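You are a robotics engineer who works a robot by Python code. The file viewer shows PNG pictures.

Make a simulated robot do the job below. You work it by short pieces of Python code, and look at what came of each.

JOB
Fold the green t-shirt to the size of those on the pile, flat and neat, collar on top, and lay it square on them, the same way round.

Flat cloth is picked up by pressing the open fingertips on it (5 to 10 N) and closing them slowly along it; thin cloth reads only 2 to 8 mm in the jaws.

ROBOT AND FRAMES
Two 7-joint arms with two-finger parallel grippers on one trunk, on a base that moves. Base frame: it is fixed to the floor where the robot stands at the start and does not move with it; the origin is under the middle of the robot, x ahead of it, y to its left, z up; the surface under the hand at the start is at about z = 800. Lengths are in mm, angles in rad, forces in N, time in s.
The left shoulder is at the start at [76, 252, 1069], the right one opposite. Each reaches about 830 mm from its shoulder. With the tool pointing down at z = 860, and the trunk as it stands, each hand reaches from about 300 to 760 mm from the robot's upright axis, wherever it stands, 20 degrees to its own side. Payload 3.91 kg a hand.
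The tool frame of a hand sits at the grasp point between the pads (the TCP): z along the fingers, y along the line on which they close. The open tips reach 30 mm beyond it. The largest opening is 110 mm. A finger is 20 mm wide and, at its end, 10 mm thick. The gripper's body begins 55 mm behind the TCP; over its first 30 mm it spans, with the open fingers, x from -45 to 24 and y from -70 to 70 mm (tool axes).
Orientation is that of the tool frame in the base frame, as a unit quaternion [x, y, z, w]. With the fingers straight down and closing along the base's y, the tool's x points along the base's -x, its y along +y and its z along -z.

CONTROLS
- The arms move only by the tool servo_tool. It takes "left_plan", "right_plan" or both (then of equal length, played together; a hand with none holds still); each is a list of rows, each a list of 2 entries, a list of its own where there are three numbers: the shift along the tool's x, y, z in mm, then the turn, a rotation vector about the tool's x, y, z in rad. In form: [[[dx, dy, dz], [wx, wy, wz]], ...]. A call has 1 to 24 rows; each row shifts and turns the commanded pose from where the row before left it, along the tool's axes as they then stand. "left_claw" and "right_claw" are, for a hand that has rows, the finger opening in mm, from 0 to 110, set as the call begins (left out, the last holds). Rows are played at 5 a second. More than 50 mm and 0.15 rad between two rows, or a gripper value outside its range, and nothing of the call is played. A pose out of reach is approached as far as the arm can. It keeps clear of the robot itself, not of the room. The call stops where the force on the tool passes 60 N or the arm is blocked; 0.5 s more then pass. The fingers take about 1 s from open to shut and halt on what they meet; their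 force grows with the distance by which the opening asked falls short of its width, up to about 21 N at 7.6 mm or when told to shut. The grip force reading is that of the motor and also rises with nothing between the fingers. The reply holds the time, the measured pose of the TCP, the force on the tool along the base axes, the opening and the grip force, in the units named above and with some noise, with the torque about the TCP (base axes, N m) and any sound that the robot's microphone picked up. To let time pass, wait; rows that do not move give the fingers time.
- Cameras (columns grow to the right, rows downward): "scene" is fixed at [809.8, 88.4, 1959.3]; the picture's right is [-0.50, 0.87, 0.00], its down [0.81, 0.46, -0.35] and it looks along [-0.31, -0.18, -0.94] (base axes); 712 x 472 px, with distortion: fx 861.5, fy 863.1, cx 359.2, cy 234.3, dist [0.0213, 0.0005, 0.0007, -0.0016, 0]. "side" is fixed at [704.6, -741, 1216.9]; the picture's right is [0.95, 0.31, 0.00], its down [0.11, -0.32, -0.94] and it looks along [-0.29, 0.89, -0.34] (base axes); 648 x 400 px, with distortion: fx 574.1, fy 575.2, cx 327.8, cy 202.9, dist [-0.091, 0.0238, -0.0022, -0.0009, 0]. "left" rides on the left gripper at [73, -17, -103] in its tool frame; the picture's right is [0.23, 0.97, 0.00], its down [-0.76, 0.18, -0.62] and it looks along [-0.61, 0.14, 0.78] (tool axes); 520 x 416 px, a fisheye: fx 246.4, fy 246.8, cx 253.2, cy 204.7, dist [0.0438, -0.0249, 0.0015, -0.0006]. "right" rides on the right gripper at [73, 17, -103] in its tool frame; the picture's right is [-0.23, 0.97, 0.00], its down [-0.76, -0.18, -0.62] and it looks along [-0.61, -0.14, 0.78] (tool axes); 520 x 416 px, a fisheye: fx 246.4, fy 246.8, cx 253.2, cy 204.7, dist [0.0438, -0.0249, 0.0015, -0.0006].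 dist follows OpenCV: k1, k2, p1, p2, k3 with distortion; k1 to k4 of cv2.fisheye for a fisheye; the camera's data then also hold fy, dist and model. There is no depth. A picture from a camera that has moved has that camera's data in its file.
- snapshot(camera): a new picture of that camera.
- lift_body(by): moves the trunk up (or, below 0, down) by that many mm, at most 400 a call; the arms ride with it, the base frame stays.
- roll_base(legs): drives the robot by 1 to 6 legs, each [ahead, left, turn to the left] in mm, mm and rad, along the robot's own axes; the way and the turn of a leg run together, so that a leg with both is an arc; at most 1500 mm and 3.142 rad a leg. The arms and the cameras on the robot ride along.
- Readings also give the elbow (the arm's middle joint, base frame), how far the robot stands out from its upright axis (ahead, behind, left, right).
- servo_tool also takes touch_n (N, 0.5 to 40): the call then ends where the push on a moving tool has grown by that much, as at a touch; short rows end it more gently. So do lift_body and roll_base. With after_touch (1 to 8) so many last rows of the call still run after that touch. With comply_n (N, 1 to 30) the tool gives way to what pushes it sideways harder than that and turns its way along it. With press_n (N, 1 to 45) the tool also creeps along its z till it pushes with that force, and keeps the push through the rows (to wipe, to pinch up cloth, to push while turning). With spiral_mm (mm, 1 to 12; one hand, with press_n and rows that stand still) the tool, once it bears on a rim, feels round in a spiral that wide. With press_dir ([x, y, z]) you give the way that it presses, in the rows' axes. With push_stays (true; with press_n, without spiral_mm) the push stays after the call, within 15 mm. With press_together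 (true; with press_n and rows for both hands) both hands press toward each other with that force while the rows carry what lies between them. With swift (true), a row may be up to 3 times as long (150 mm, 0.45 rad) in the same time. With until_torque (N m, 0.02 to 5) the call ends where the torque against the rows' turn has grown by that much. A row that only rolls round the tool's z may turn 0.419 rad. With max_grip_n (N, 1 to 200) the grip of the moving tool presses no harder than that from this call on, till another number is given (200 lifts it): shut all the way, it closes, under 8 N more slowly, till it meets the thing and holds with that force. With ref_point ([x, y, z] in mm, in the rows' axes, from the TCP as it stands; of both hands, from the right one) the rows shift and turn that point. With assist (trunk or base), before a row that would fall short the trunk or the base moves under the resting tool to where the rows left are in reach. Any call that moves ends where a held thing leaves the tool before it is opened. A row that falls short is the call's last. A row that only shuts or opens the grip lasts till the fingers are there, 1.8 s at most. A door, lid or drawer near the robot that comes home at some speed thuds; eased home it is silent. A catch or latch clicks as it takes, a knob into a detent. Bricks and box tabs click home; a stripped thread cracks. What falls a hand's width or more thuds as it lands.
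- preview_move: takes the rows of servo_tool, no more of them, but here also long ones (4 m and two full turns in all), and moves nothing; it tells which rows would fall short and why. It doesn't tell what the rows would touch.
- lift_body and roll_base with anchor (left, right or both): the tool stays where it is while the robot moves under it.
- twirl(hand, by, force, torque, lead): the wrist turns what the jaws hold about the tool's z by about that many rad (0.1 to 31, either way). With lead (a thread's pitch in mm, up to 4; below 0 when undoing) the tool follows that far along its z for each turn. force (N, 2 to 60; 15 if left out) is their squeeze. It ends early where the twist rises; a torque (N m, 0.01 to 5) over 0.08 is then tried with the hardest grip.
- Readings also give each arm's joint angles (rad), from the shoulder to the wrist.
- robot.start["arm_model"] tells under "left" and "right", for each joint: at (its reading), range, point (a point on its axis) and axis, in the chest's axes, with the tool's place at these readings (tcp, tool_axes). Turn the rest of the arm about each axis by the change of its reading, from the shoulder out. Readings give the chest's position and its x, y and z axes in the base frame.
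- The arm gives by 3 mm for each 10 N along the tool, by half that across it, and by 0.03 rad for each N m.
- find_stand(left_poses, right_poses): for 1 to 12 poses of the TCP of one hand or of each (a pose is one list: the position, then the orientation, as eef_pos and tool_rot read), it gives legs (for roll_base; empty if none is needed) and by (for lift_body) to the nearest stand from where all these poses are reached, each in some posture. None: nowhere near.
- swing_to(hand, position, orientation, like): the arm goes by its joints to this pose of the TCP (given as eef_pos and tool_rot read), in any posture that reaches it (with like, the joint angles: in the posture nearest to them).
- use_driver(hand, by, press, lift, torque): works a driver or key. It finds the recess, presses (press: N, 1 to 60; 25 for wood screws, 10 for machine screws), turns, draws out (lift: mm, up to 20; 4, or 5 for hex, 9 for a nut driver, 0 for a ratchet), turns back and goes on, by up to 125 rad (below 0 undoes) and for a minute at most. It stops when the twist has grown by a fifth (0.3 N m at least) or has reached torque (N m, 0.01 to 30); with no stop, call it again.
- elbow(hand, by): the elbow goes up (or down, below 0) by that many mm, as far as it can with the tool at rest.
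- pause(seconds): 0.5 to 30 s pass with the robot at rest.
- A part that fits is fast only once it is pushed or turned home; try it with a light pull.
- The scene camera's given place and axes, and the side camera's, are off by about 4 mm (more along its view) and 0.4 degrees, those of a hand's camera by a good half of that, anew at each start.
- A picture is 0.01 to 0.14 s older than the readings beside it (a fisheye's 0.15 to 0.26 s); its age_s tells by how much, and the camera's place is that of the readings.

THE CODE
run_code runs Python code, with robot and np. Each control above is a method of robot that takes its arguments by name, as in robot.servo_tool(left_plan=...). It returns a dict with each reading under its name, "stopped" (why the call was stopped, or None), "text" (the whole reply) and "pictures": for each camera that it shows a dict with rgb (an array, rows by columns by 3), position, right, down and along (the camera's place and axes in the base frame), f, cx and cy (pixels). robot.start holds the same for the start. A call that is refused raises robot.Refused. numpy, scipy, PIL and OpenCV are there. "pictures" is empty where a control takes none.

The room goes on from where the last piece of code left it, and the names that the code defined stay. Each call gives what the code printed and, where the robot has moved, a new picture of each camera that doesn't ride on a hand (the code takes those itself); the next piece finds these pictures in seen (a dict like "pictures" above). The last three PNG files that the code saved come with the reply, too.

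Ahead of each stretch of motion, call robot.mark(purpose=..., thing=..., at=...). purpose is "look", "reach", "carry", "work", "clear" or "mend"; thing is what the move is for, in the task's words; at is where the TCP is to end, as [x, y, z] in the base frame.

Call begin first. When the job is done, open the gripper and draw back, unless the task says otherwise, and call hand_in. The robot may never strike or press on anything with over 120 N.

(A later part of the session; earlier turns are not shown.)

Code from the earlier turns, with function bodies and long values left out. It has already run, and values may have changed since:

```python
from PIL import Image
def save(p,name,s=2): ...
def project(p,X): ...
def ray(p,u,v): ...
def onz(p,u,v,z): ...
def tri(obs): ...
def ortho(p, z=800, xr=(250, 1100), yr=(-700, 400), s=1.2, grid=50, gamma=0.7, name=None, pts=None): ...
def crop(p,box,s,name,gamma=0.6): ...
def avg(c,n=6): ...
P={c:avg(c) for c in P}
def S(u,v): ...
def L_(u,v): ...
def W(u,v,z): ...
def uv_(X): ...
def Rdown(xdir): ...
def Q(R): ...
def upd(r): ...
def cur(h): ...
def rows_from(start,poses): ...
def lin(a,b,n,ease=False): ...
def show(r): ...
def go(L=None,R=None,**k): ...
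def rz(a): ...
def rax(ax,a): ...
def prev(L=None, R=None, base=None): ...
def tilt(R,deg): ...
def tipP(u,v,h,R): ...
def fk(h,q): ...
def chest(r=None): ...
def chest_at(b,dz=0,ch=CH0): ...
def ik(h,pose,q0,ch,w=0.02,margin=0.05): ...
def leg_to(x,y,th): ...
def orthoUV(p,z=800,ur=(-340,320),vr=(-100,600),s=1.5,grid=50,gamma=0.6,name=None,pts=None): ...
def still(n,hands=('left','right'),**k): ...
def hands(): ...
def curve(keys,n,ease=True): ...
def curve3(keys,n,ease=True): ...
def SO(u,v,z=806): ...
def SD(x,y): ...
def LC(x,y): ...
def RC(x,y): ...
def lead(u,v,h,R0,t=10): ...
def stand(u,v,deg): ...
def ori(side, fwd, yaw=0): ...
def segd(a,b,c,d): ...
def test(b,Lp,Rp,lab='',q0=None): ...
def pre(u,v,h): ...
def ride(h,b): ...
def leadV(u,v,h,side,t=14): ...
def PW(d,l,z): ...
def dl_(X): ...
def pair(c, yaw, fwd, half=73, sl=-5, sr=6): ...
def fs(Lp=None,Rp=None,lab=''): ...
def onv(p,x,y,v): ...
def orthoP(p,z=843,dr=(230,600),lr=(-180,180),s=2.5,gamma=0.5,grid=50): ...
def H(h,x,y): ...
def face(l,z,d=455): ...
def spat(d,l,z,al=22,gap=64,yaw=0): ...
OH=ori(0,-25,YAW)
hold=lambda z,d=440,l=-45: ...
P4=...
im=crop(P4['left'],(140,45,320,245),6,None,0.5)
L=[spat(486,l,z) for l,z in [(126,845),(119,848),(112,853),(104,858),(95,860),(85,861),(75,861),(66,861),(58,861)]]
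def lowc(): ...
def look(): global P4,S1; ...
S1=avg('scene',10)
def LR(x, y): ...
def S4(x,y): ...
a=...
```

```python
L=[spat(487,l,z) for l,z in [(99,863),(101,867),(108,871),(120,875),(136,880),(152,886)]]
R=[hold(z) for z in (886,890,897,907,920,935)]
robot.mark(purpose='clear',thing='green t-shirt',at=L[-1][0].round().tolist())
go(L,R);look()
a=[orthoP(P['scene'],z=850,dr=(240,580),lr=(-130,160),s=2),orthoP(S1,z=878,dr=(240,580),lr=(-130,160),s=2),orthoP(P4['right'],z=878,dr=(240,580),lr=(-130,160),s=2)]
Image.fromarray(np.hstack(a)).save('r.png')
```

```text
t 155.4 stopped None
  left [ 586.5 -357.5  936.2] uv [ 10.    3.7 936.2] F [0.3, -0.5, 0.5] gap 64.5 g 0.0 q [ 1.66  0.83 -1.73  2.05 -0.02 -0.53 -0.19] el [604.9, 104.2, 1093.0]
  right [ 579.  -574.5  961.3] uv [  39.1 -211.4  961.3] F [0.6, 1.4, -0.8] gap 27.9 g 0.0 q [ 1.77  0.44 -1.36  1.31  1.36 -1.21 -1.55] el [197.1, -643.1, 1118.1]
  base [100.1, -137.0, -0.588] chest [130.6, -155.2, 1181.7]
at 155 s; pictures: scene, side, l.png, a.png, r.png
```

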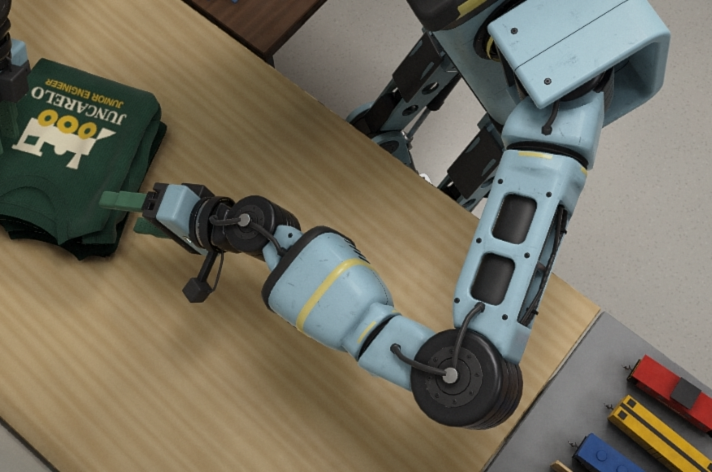

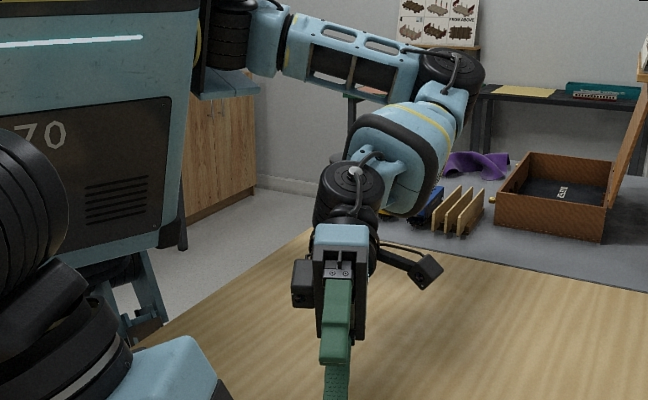

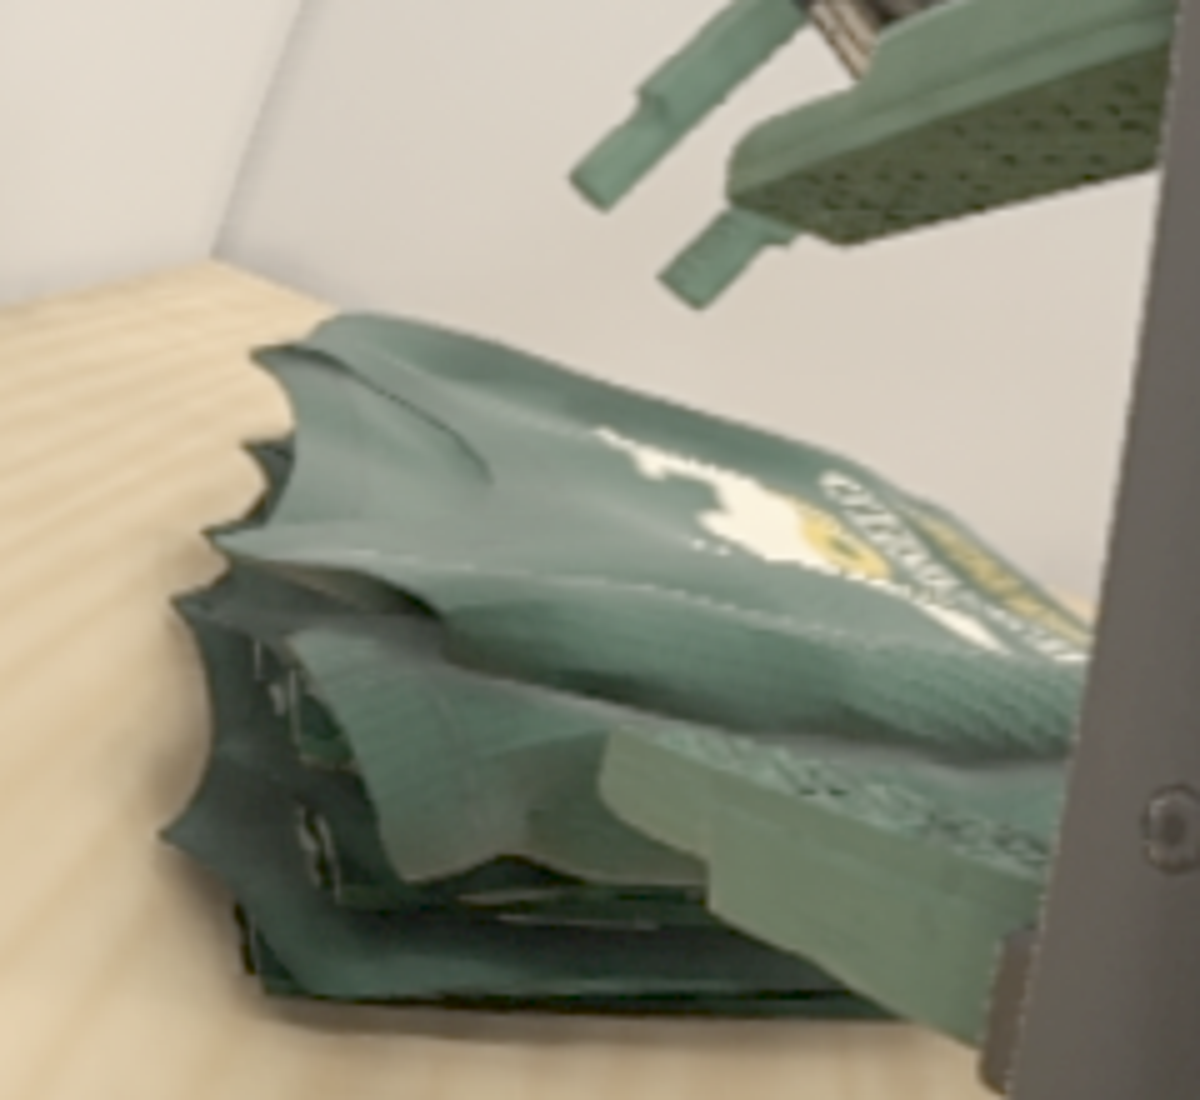

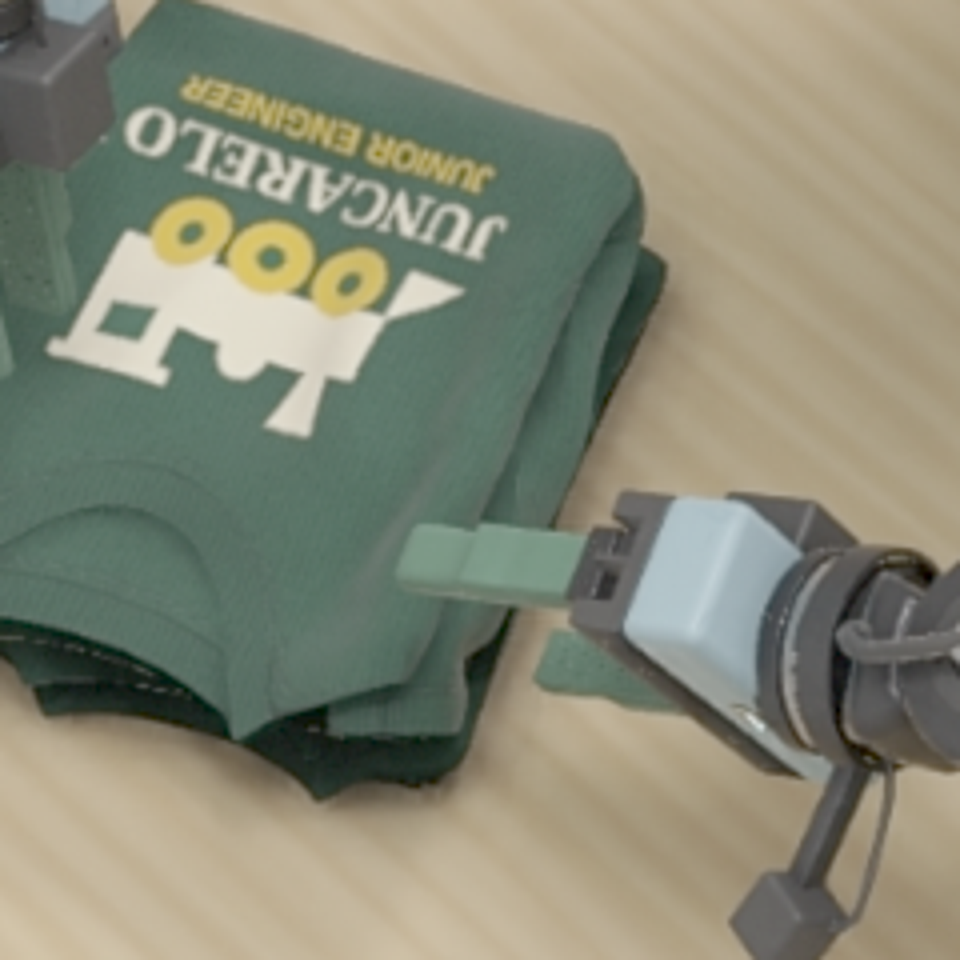

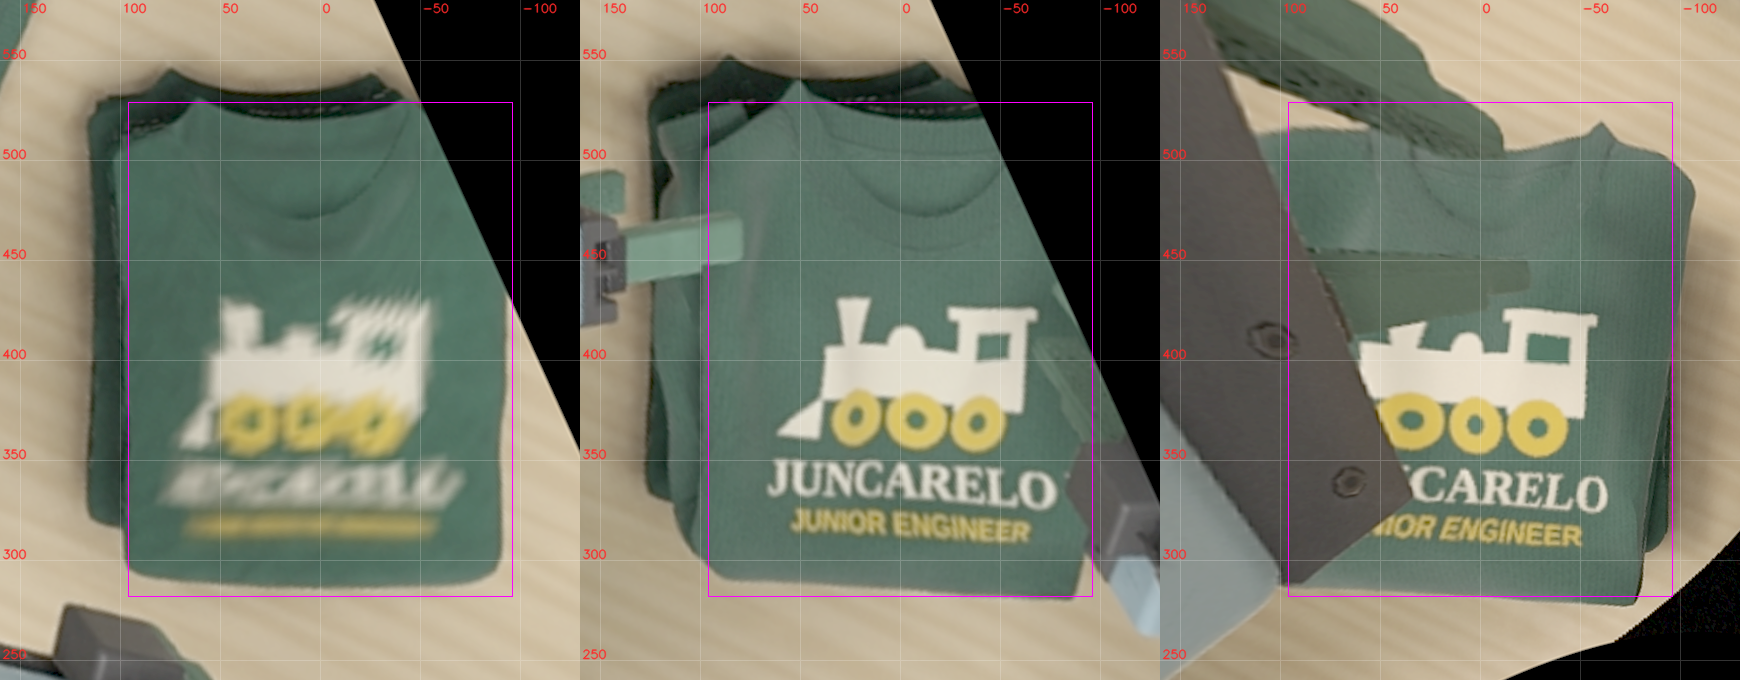

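```python
def rface(l,z,d=468): return (PW(d,l-10,z)-30*OH[:,2],OH)
K=curve3([(440,-35,935),(455,-95,925),(468,-122,895),(468,-122,869)],8)
R=[rface(l,z,d) for d,l,z in K]
L=lin(cur('left'),spat(440,215,975,al=45),8,True)
r=prev(L,R)
if 'short' not in r['text']:
    robot.mark(purpose='mend',thing='green t-shirt',at=rface(-80,870)[0].round().tolist())
    go(L,R,right_claw=16)
    R=[rface(l,z) for l,z in [(-114,869),(-107,869),(-100,869),(-93,869),(-86,870),(-80,871)]]
    go(None,R,touch_n=2.5)
    P4={c:avg(c,4) for c in ['left','right']};S1=avg('scene')
    crop(P4['left'],(0,0,520,300),2,'l.png',0.55);crop(P4['right'],(0,0,520,300),2,'r.png',0.55)
    a=[orthoP(P['scene'],z=850,dr=(240,580),lr=(-130,160),s=2),orthoP(S1,z=878,dr=(240,580),lr=(-130,160),s=2),orthoP(P4['right'],z=878,dr=(240,580),lr=(-130,160),s=2)]
    Image.fromarray(np.hstack(a)).save('o.png')
```

```text
every row is in reach
t 157.4 stopped None
  left [ 532.2 -327.2 1025.8] uv [ -48.6   24.5 1025.8] F [0.2, -0.4, 0.3] gap 64.5 g 0.1 q [ 2.28  0.76 -1.97  2.28  0.91 -0.78 -0.46] el [611.0, 80.0, 1243.1]
  right [ 627.2 -653.1  895.7] uv [  99.8 -280.8  895.7] F [0.5, 1.1, -0.5] gap 15.9 g 0.0 q [ 1.72  0.19 -1.28  0.6   1.44 -1.11 -2.07] el [255.1, -584.0, 1100.0]
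  base [100.1, -137.0, -0.588] chest [130.4, -154.7, 1182.4]
t 159.4 stopped None
  left [ 532.5 -327.1 1025.6] uv [ -48.3   24.6 1025.6] F [0.3, -0.4, 0.1] gap 64.5 g 0.1 q [ 2.28  0.77 -1.97  2.28  0.91 -0.78 -0.46] el [611.1, 80.9, 1241.9]
  right [ 616.2 -612.5  899.2] uv [  82.1 -242.7  899.2] F [0.5, 0.8, -0.9] gap 15.9 g 0.2 q [ 1.71  0.3  -1.36  0.92  1.39 -1.1  -1.82] el [230.8, -608.0, 1094.9]
  base [100.1, -137.0, -0.588] chest [130.2, -155.0, 1181.6]
at 161 s; pictures: scene, side, l.png, r.png, o.png
```

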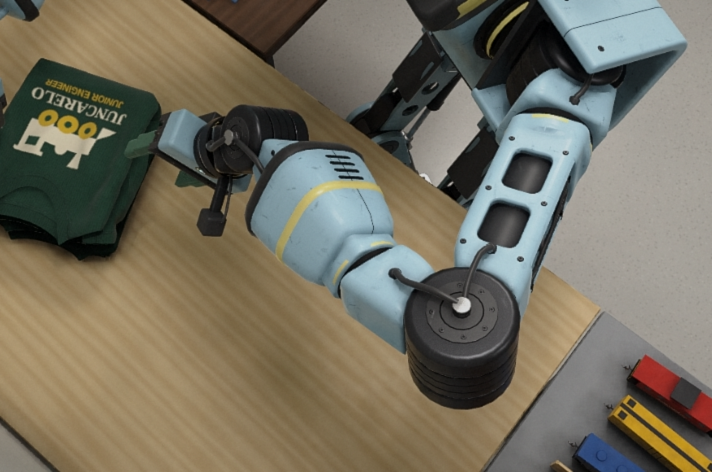

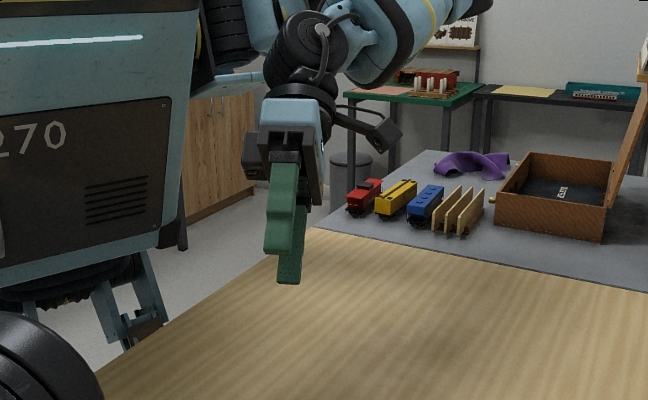

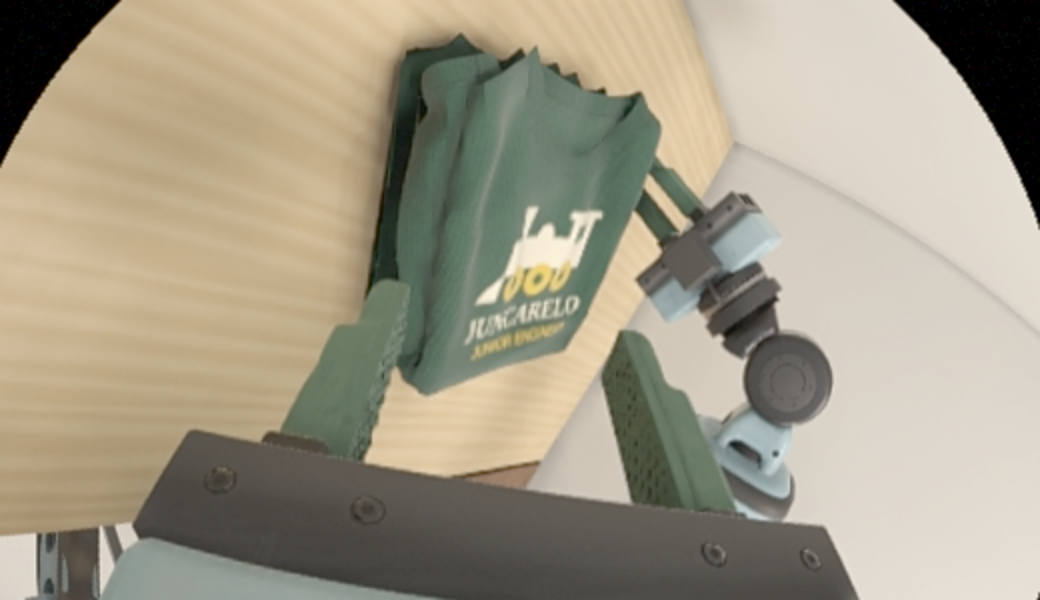

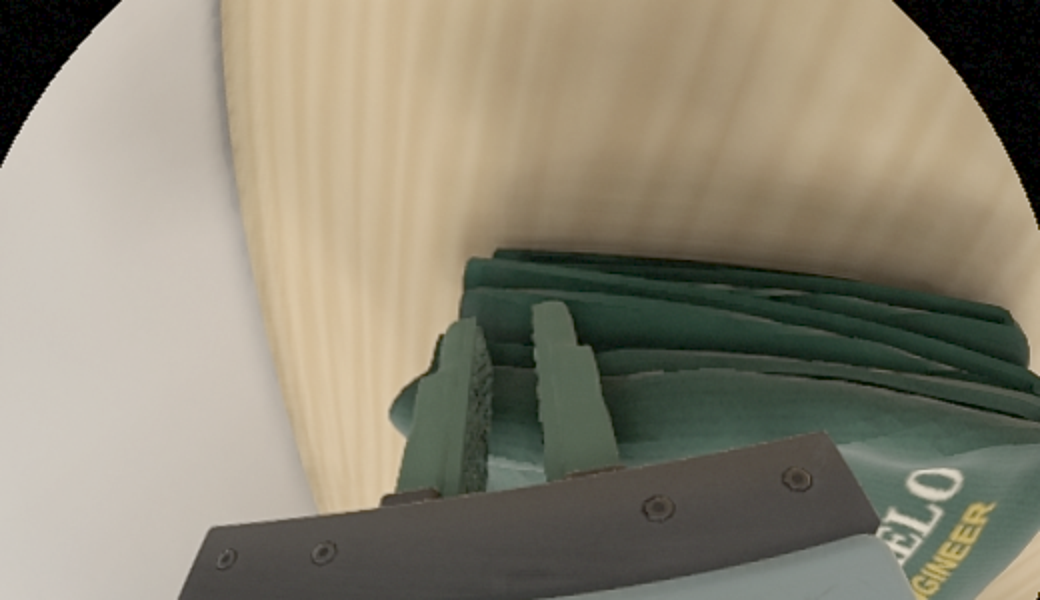

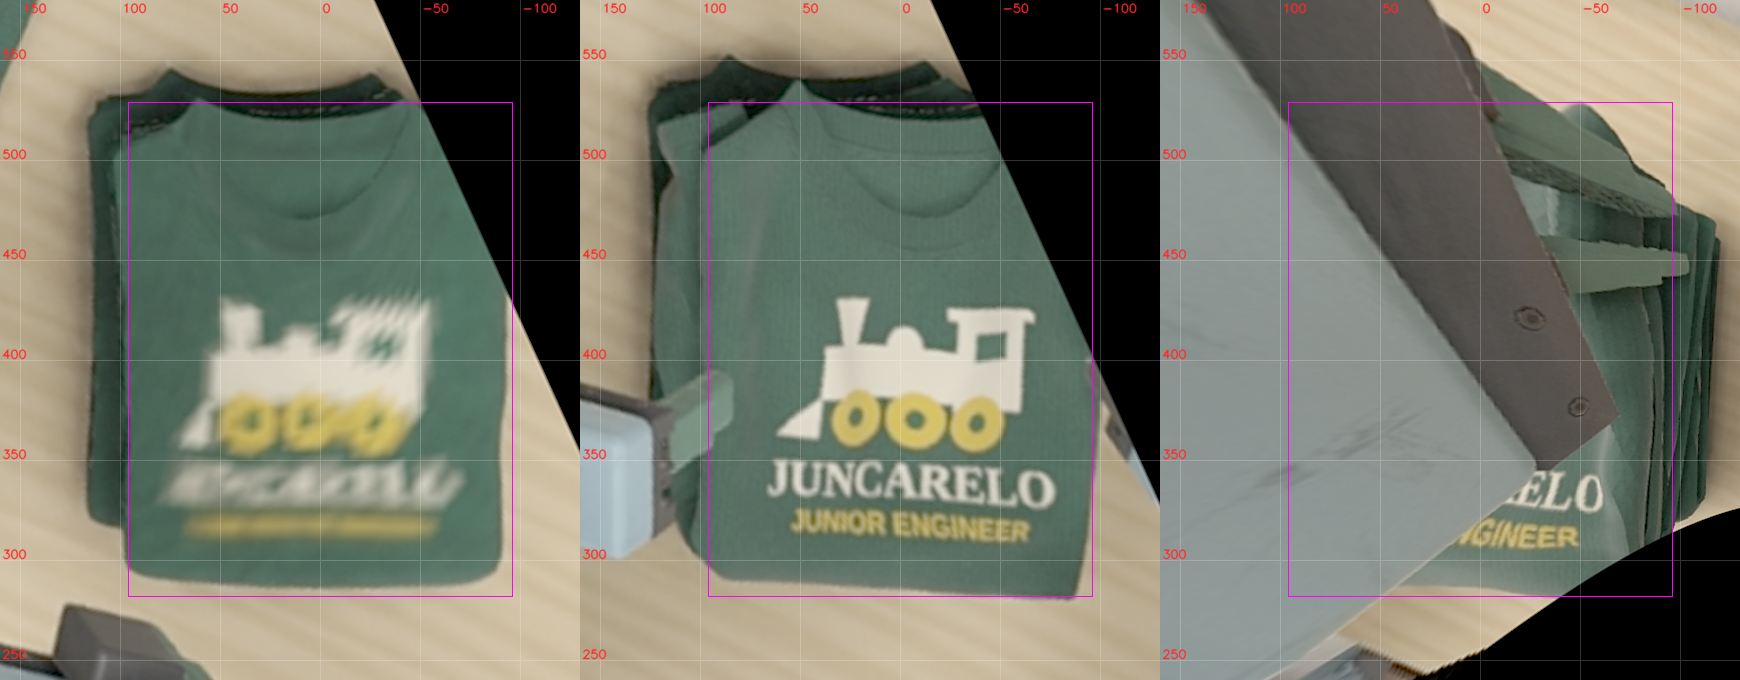

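```python
print(cur('right')); print(cur('left'))
print(rface(-80,871)); print(rface(-95,872)); print(rface(-120,920,d=450)); print(hold(990,d=330,l=-90))
```

```text
(array([ 616.2, -612.5,  899.2]), array([[ 0.24065291, -0.87928129,  0.411036  ],
       [-0.97060083, -0.21996742,  0.09771571],
       [ 0.00449493, -0.42246745, -0.90636695]]))
(array([ 532.5, -327.1, 1025.6]), array([[ 0.97235389,  0.16605673,  0.16417391],
       [ 0.23349427, -0.68272103, -0.69236726],
       [-0.00288726,  0.71155966, -0.70261975]]))
(array([ 616.55971009, -612.18592779,  898.18916269]), array([[ 2.35142113e-01, -8.80893526e-01,  4.10773396e-01],
       [-9.71961001e-01, -2.13110572e-01,  9.93765432e-02],
       [-6.90233016e-18, -4.22623331e-01, -9.06305423e-01]]))
(array([ 620.08684178, -626.7653428 ,  899.18916269]), array([[ 2.35142113e-01, -8.80893526e-01,  4.10773396e-01],
       [-9.71961001e-01, -2.13110572e-01,  9.93765432e-02],
       [-6.90233016e-18, -4.22623331e-01, -9.06305423e-01]]))
(array([ 608.4700966 , -655.29692585,  947.18916269]), array([[ 2.35142113e-01, -8.80893526e-01,  4.10773396e-01],
       [-9.71961001e-01, -2.13110572e-01,  9.93765432e-02],
       [-6.90233016e-18, -4.22623331e-01, -9.06305423e-01]]))
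(array([ 482.42909201, -644.6355394 , 1017.18916269]), array([[ 2.35142113e-01, -8.80893526e-01,  4.10773396e-01],
       [-9.71961001e-01, -2.13110572e-01,  9.93765432e-02],
       [-6.90233016e-18, -4.22623331e-01, -9.06305423e-01]]))
at 161 s; pictures: none, as the robot has not moved
```

```python
keys=[[468,-80,872],[468,-97,873],[465,-114,886],[452,-122,925],[430,-120,965]]
ks=curve3(keys,8)
Rr=[rface(k[1],k[2],d=k[0]) for k in ks]
r=prev(None,Rr)
if 'short' not in r['text']:
    robot.mark(purpose='clear',thing='green t-shirt',at=[float(v) for v in Rr[-1][0]])
    go(None,Rr)
    ps=avg('scene',4); pd=avg('side',4); pr=avg('right',3)
    im=orthoP(ps,875,(240,580),(-170,170),2.5)
    print(type(im))
    from PIL import Image
    (im if isinstance(im,Image.Image) else Image.fromarray(np.uint8(im))).save('o.png')
    Image.fromarray(np.uint8(pr['rgb'])).resize((1040,832),Image.BICUBIC).save('r.png')
    Image.fromarray(np.uint8(pd['rgb'])).resize((1296,800),Image.BICUBIC).save('s.png')
```

```text
every row is in reach
t 163.7 stopped None
  left [ 532.5 -327.1 1025.5] uv [ -48.3   24.6 1025.5] F [0.3, -0.4, 0.1] gap 64.5 g 0.1 q [ 2.28  0.77 -1.97  2.28  0.91 -0.78 -0.46] el [611.1, 80.9, 1241.9]
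  right [ 588.2 -659.5  991.8] uv [  62.4 -293.7  991.8] F [0.5, 1.4, -0.9] gap 15.9 g 0.0 q [ 1.84  0.43 -1.32  1.02  1.48 -1.24 -1.84] el [204.3, -641.9, 1139.0]
  base [100.1, -137.0, -0.588] chest [130.3, -155.1, 1181.5]
<class 'numpy.ndarray'>
at 164 s; pictures: scene, side, o.png, r.png, s.png
```

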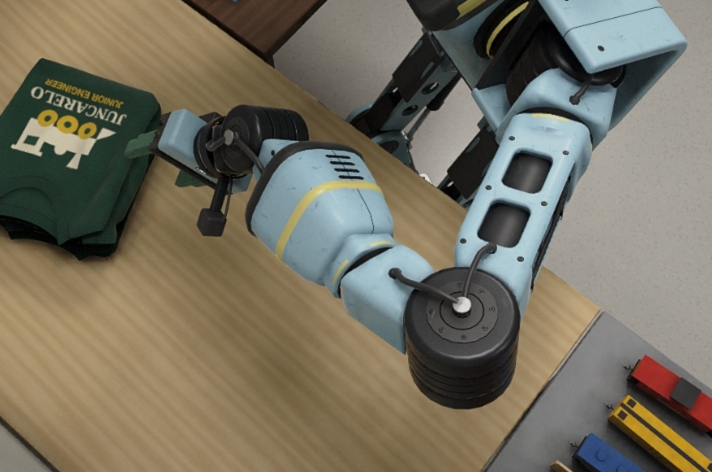

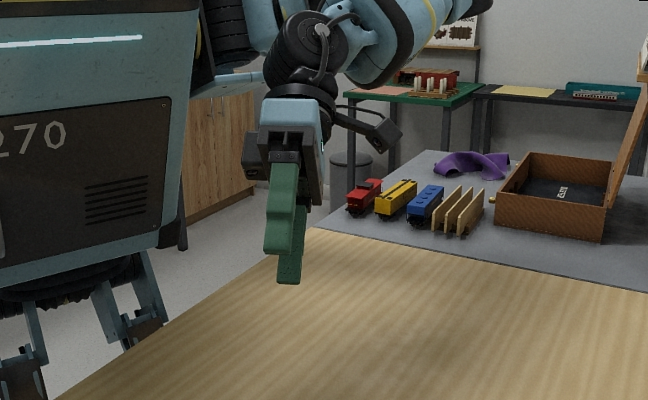

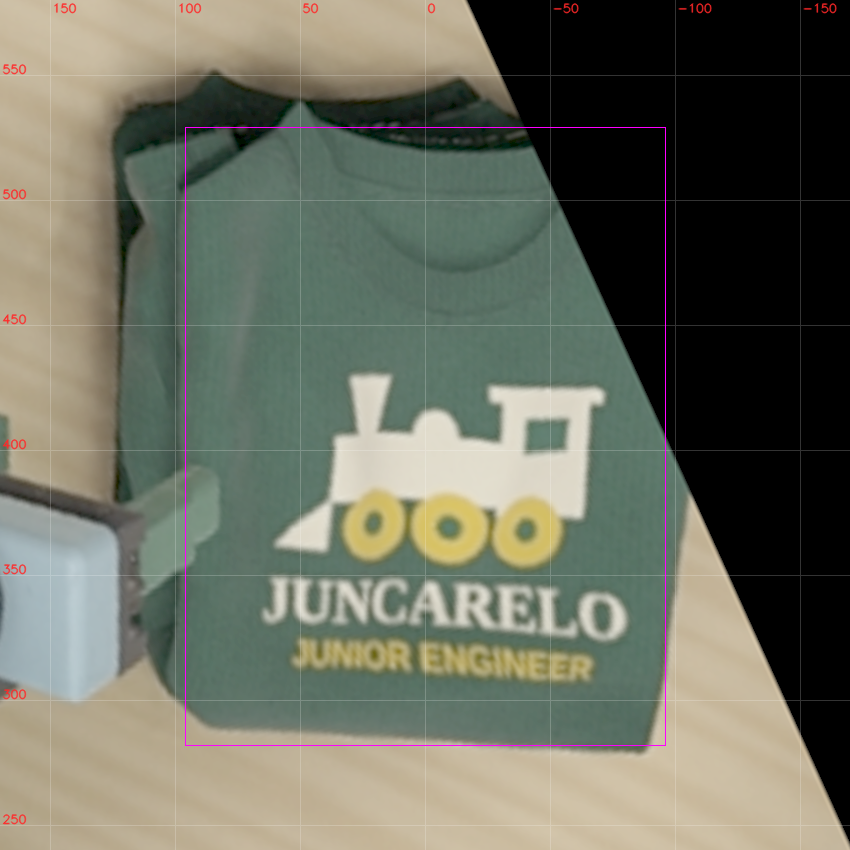

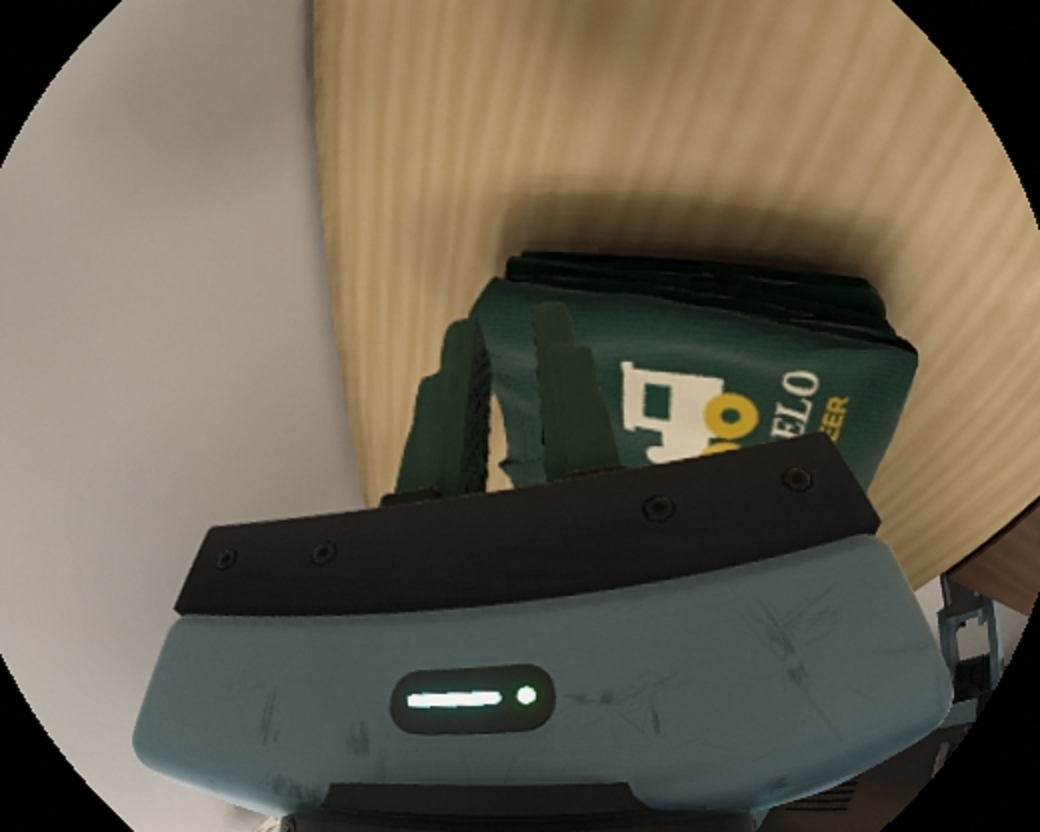

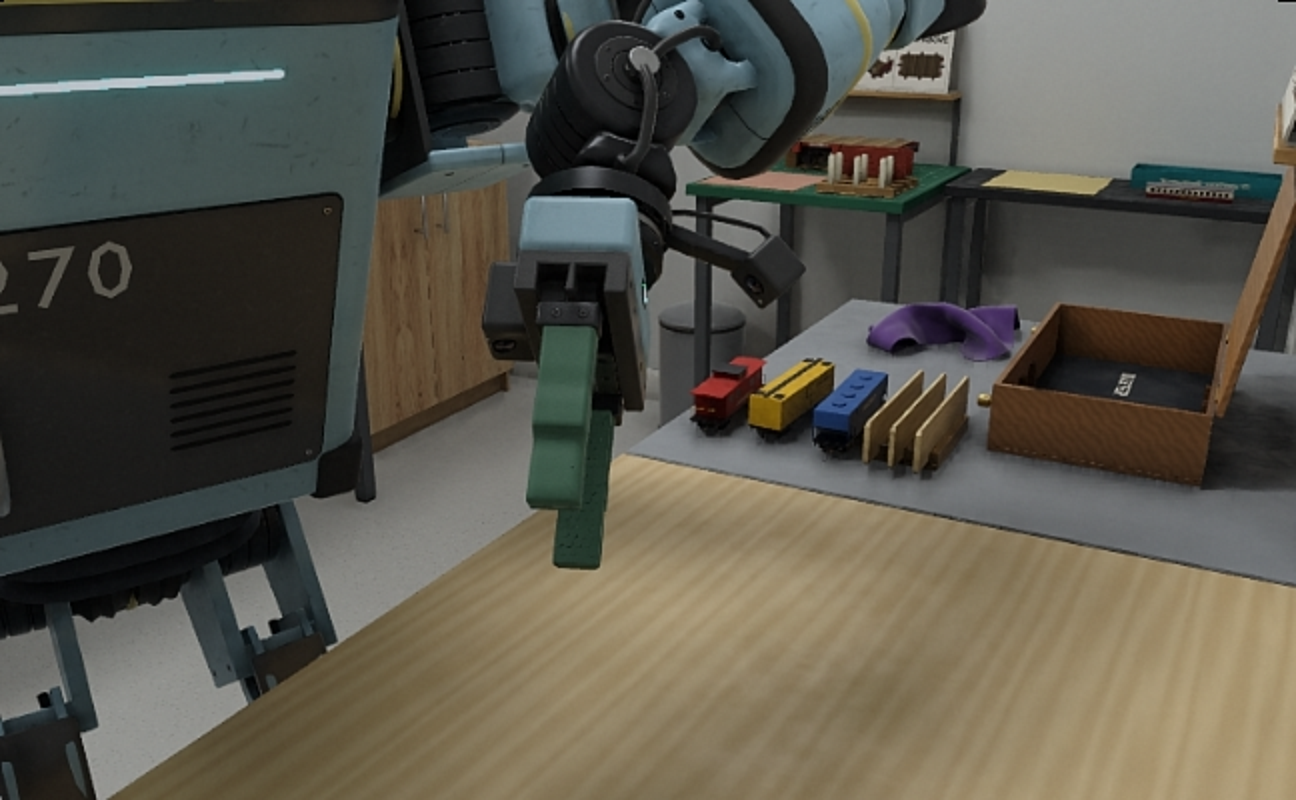

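```python
pl=avg('left',4); pr=avg('right',5)
a=orthoP(pr,878,(240,580),(-170,170),2.5)
b=orthoP(pr,855,(240,580),(-170,170),2.5)
Image.fromarray(np.uint8(np.hstack([a,b]))).save('o.png')
crop(pr,(220,105,480,265),5,'r.png',0.6)
g=(np.clip(pl['rgb']/255.,0,1)**0.7*255).astype(np.uint8)
Image.fromarray(g).resize((1040,832),Image.BICUBIC).save('l.png')
print(dl_(np.array(pr['position'])),pr['position'], dl_(np.array(pl['position'])),pl['position'])
```

```text
[ 356.6 -201.8 1077.3] [ 546.9 -744.1 1077.3] [ 514.2  291.9 1085.9] [ 584.  -227.1 1085.9]
at 164 s; pictures: o.png, r.png, l.png
```

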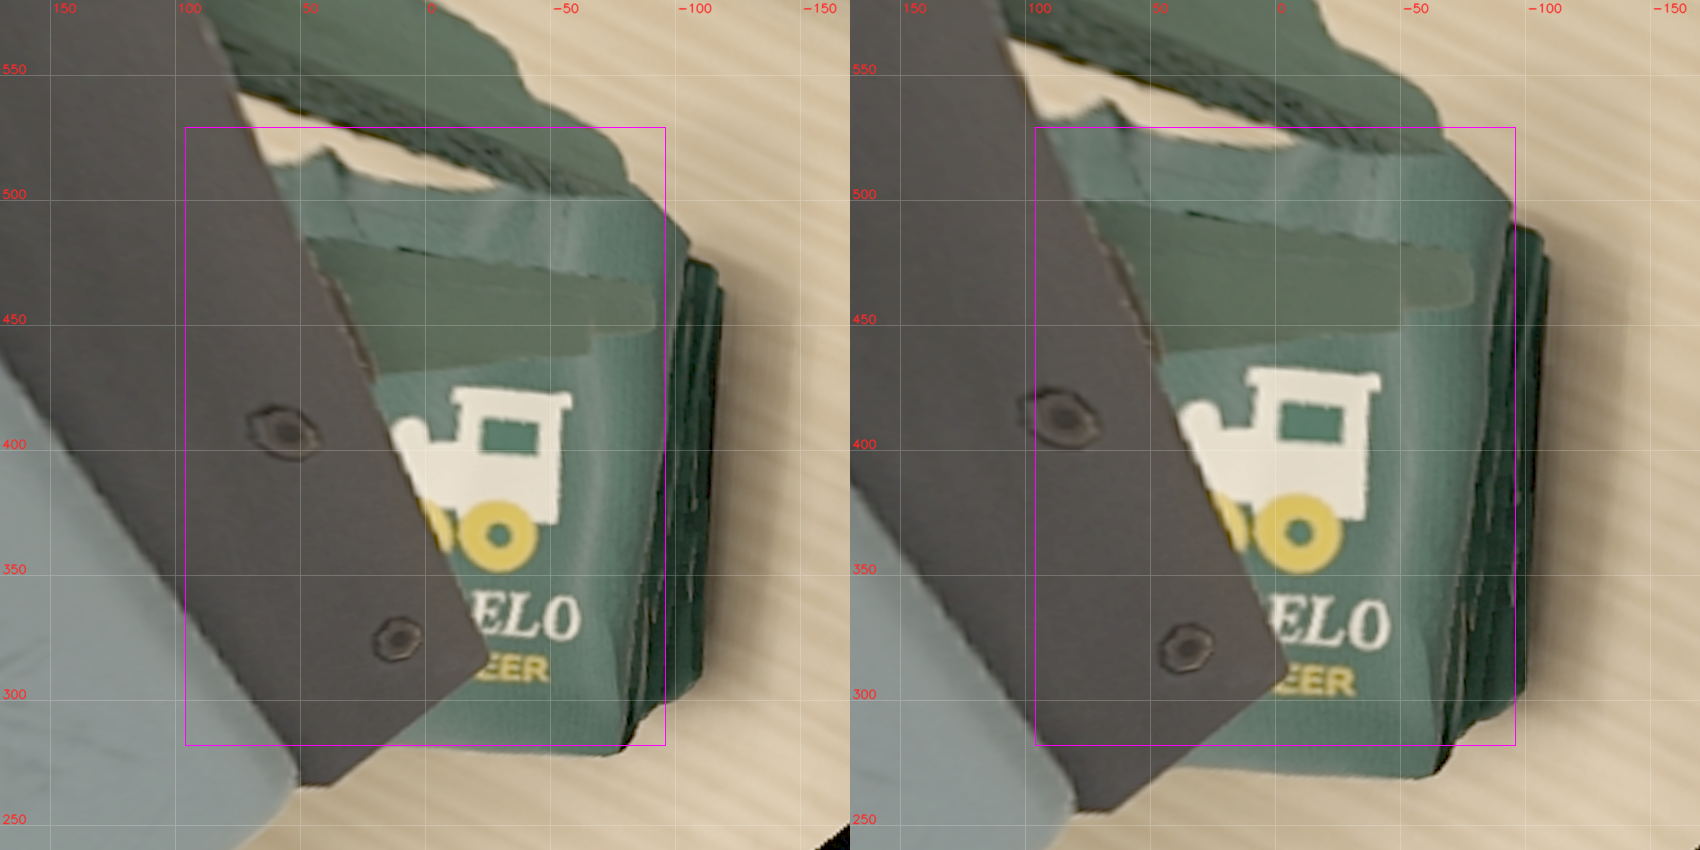

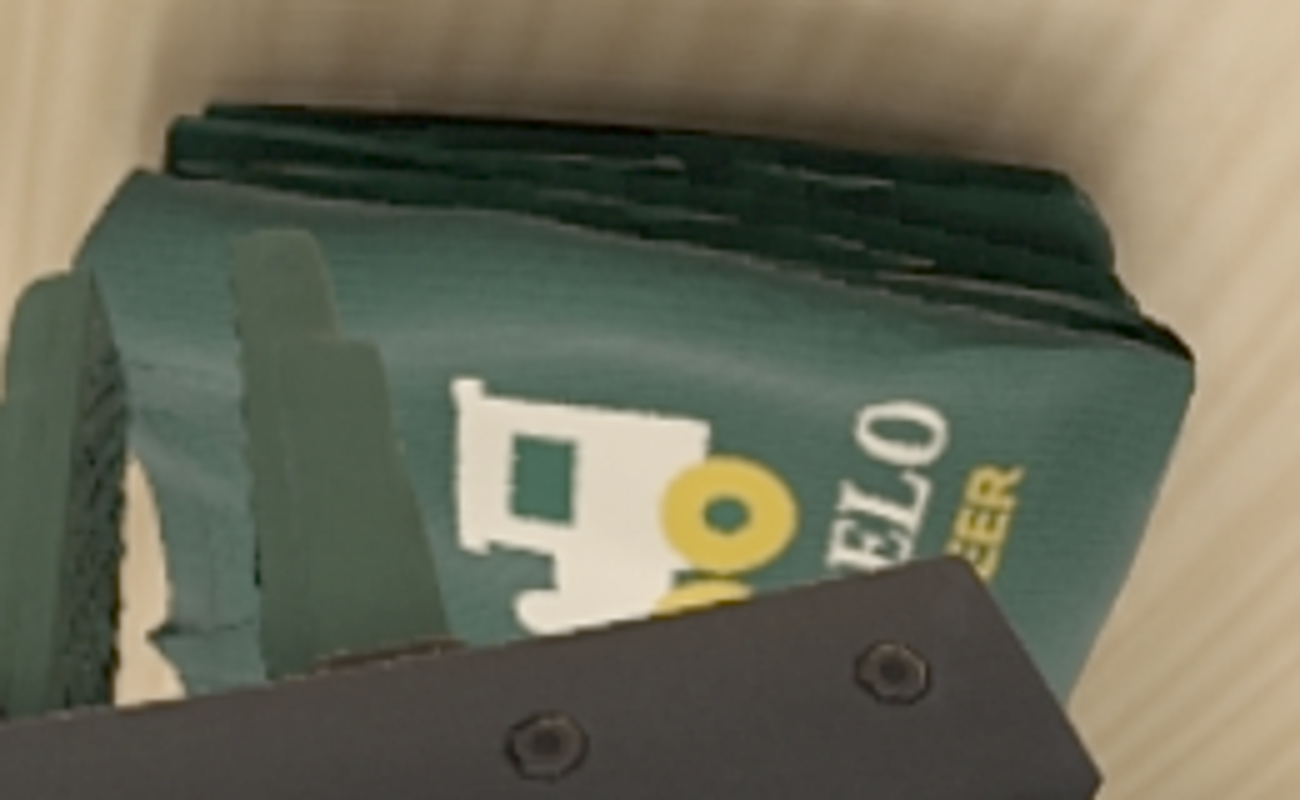

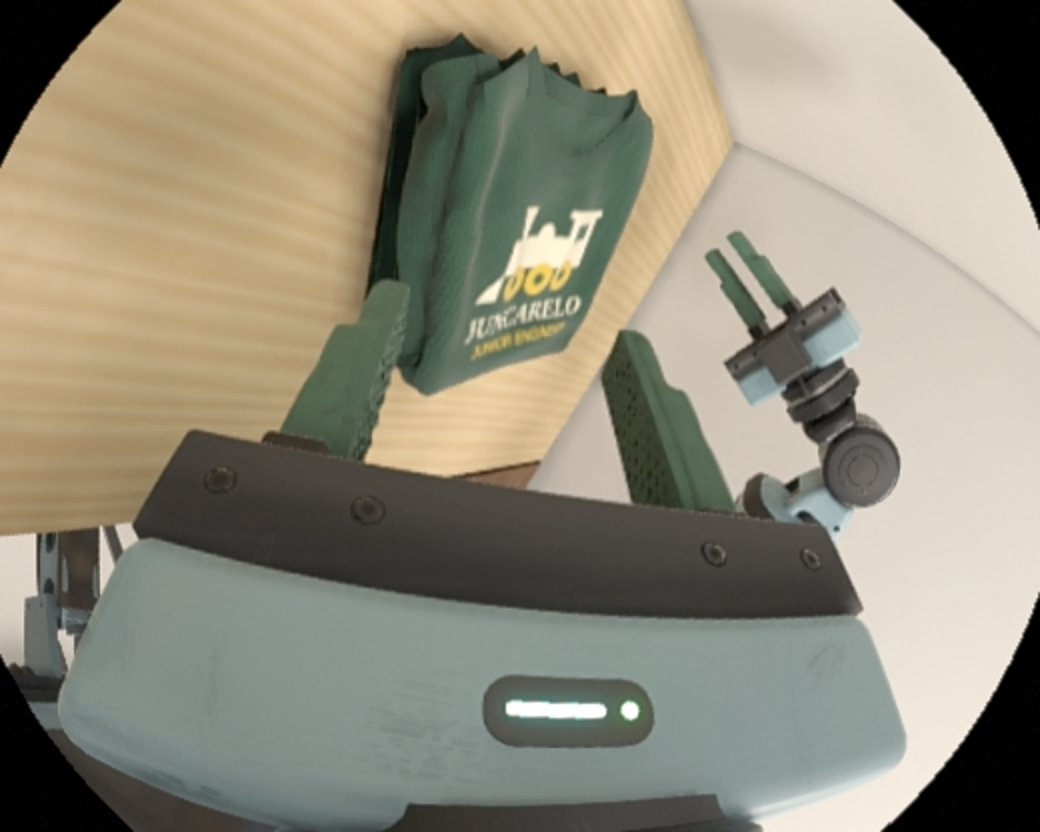

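```python
crop(pl,(180,10,340,210),6,'l.png',0.7)
crop(ps,(0,45,175,270),5,'s.png',0.6)
crop(P['scene'],(0,45,175,270),5,'s0.png',0.6)
```

```text
at 164 s; pictures: l.png, s.png, s0.png
```

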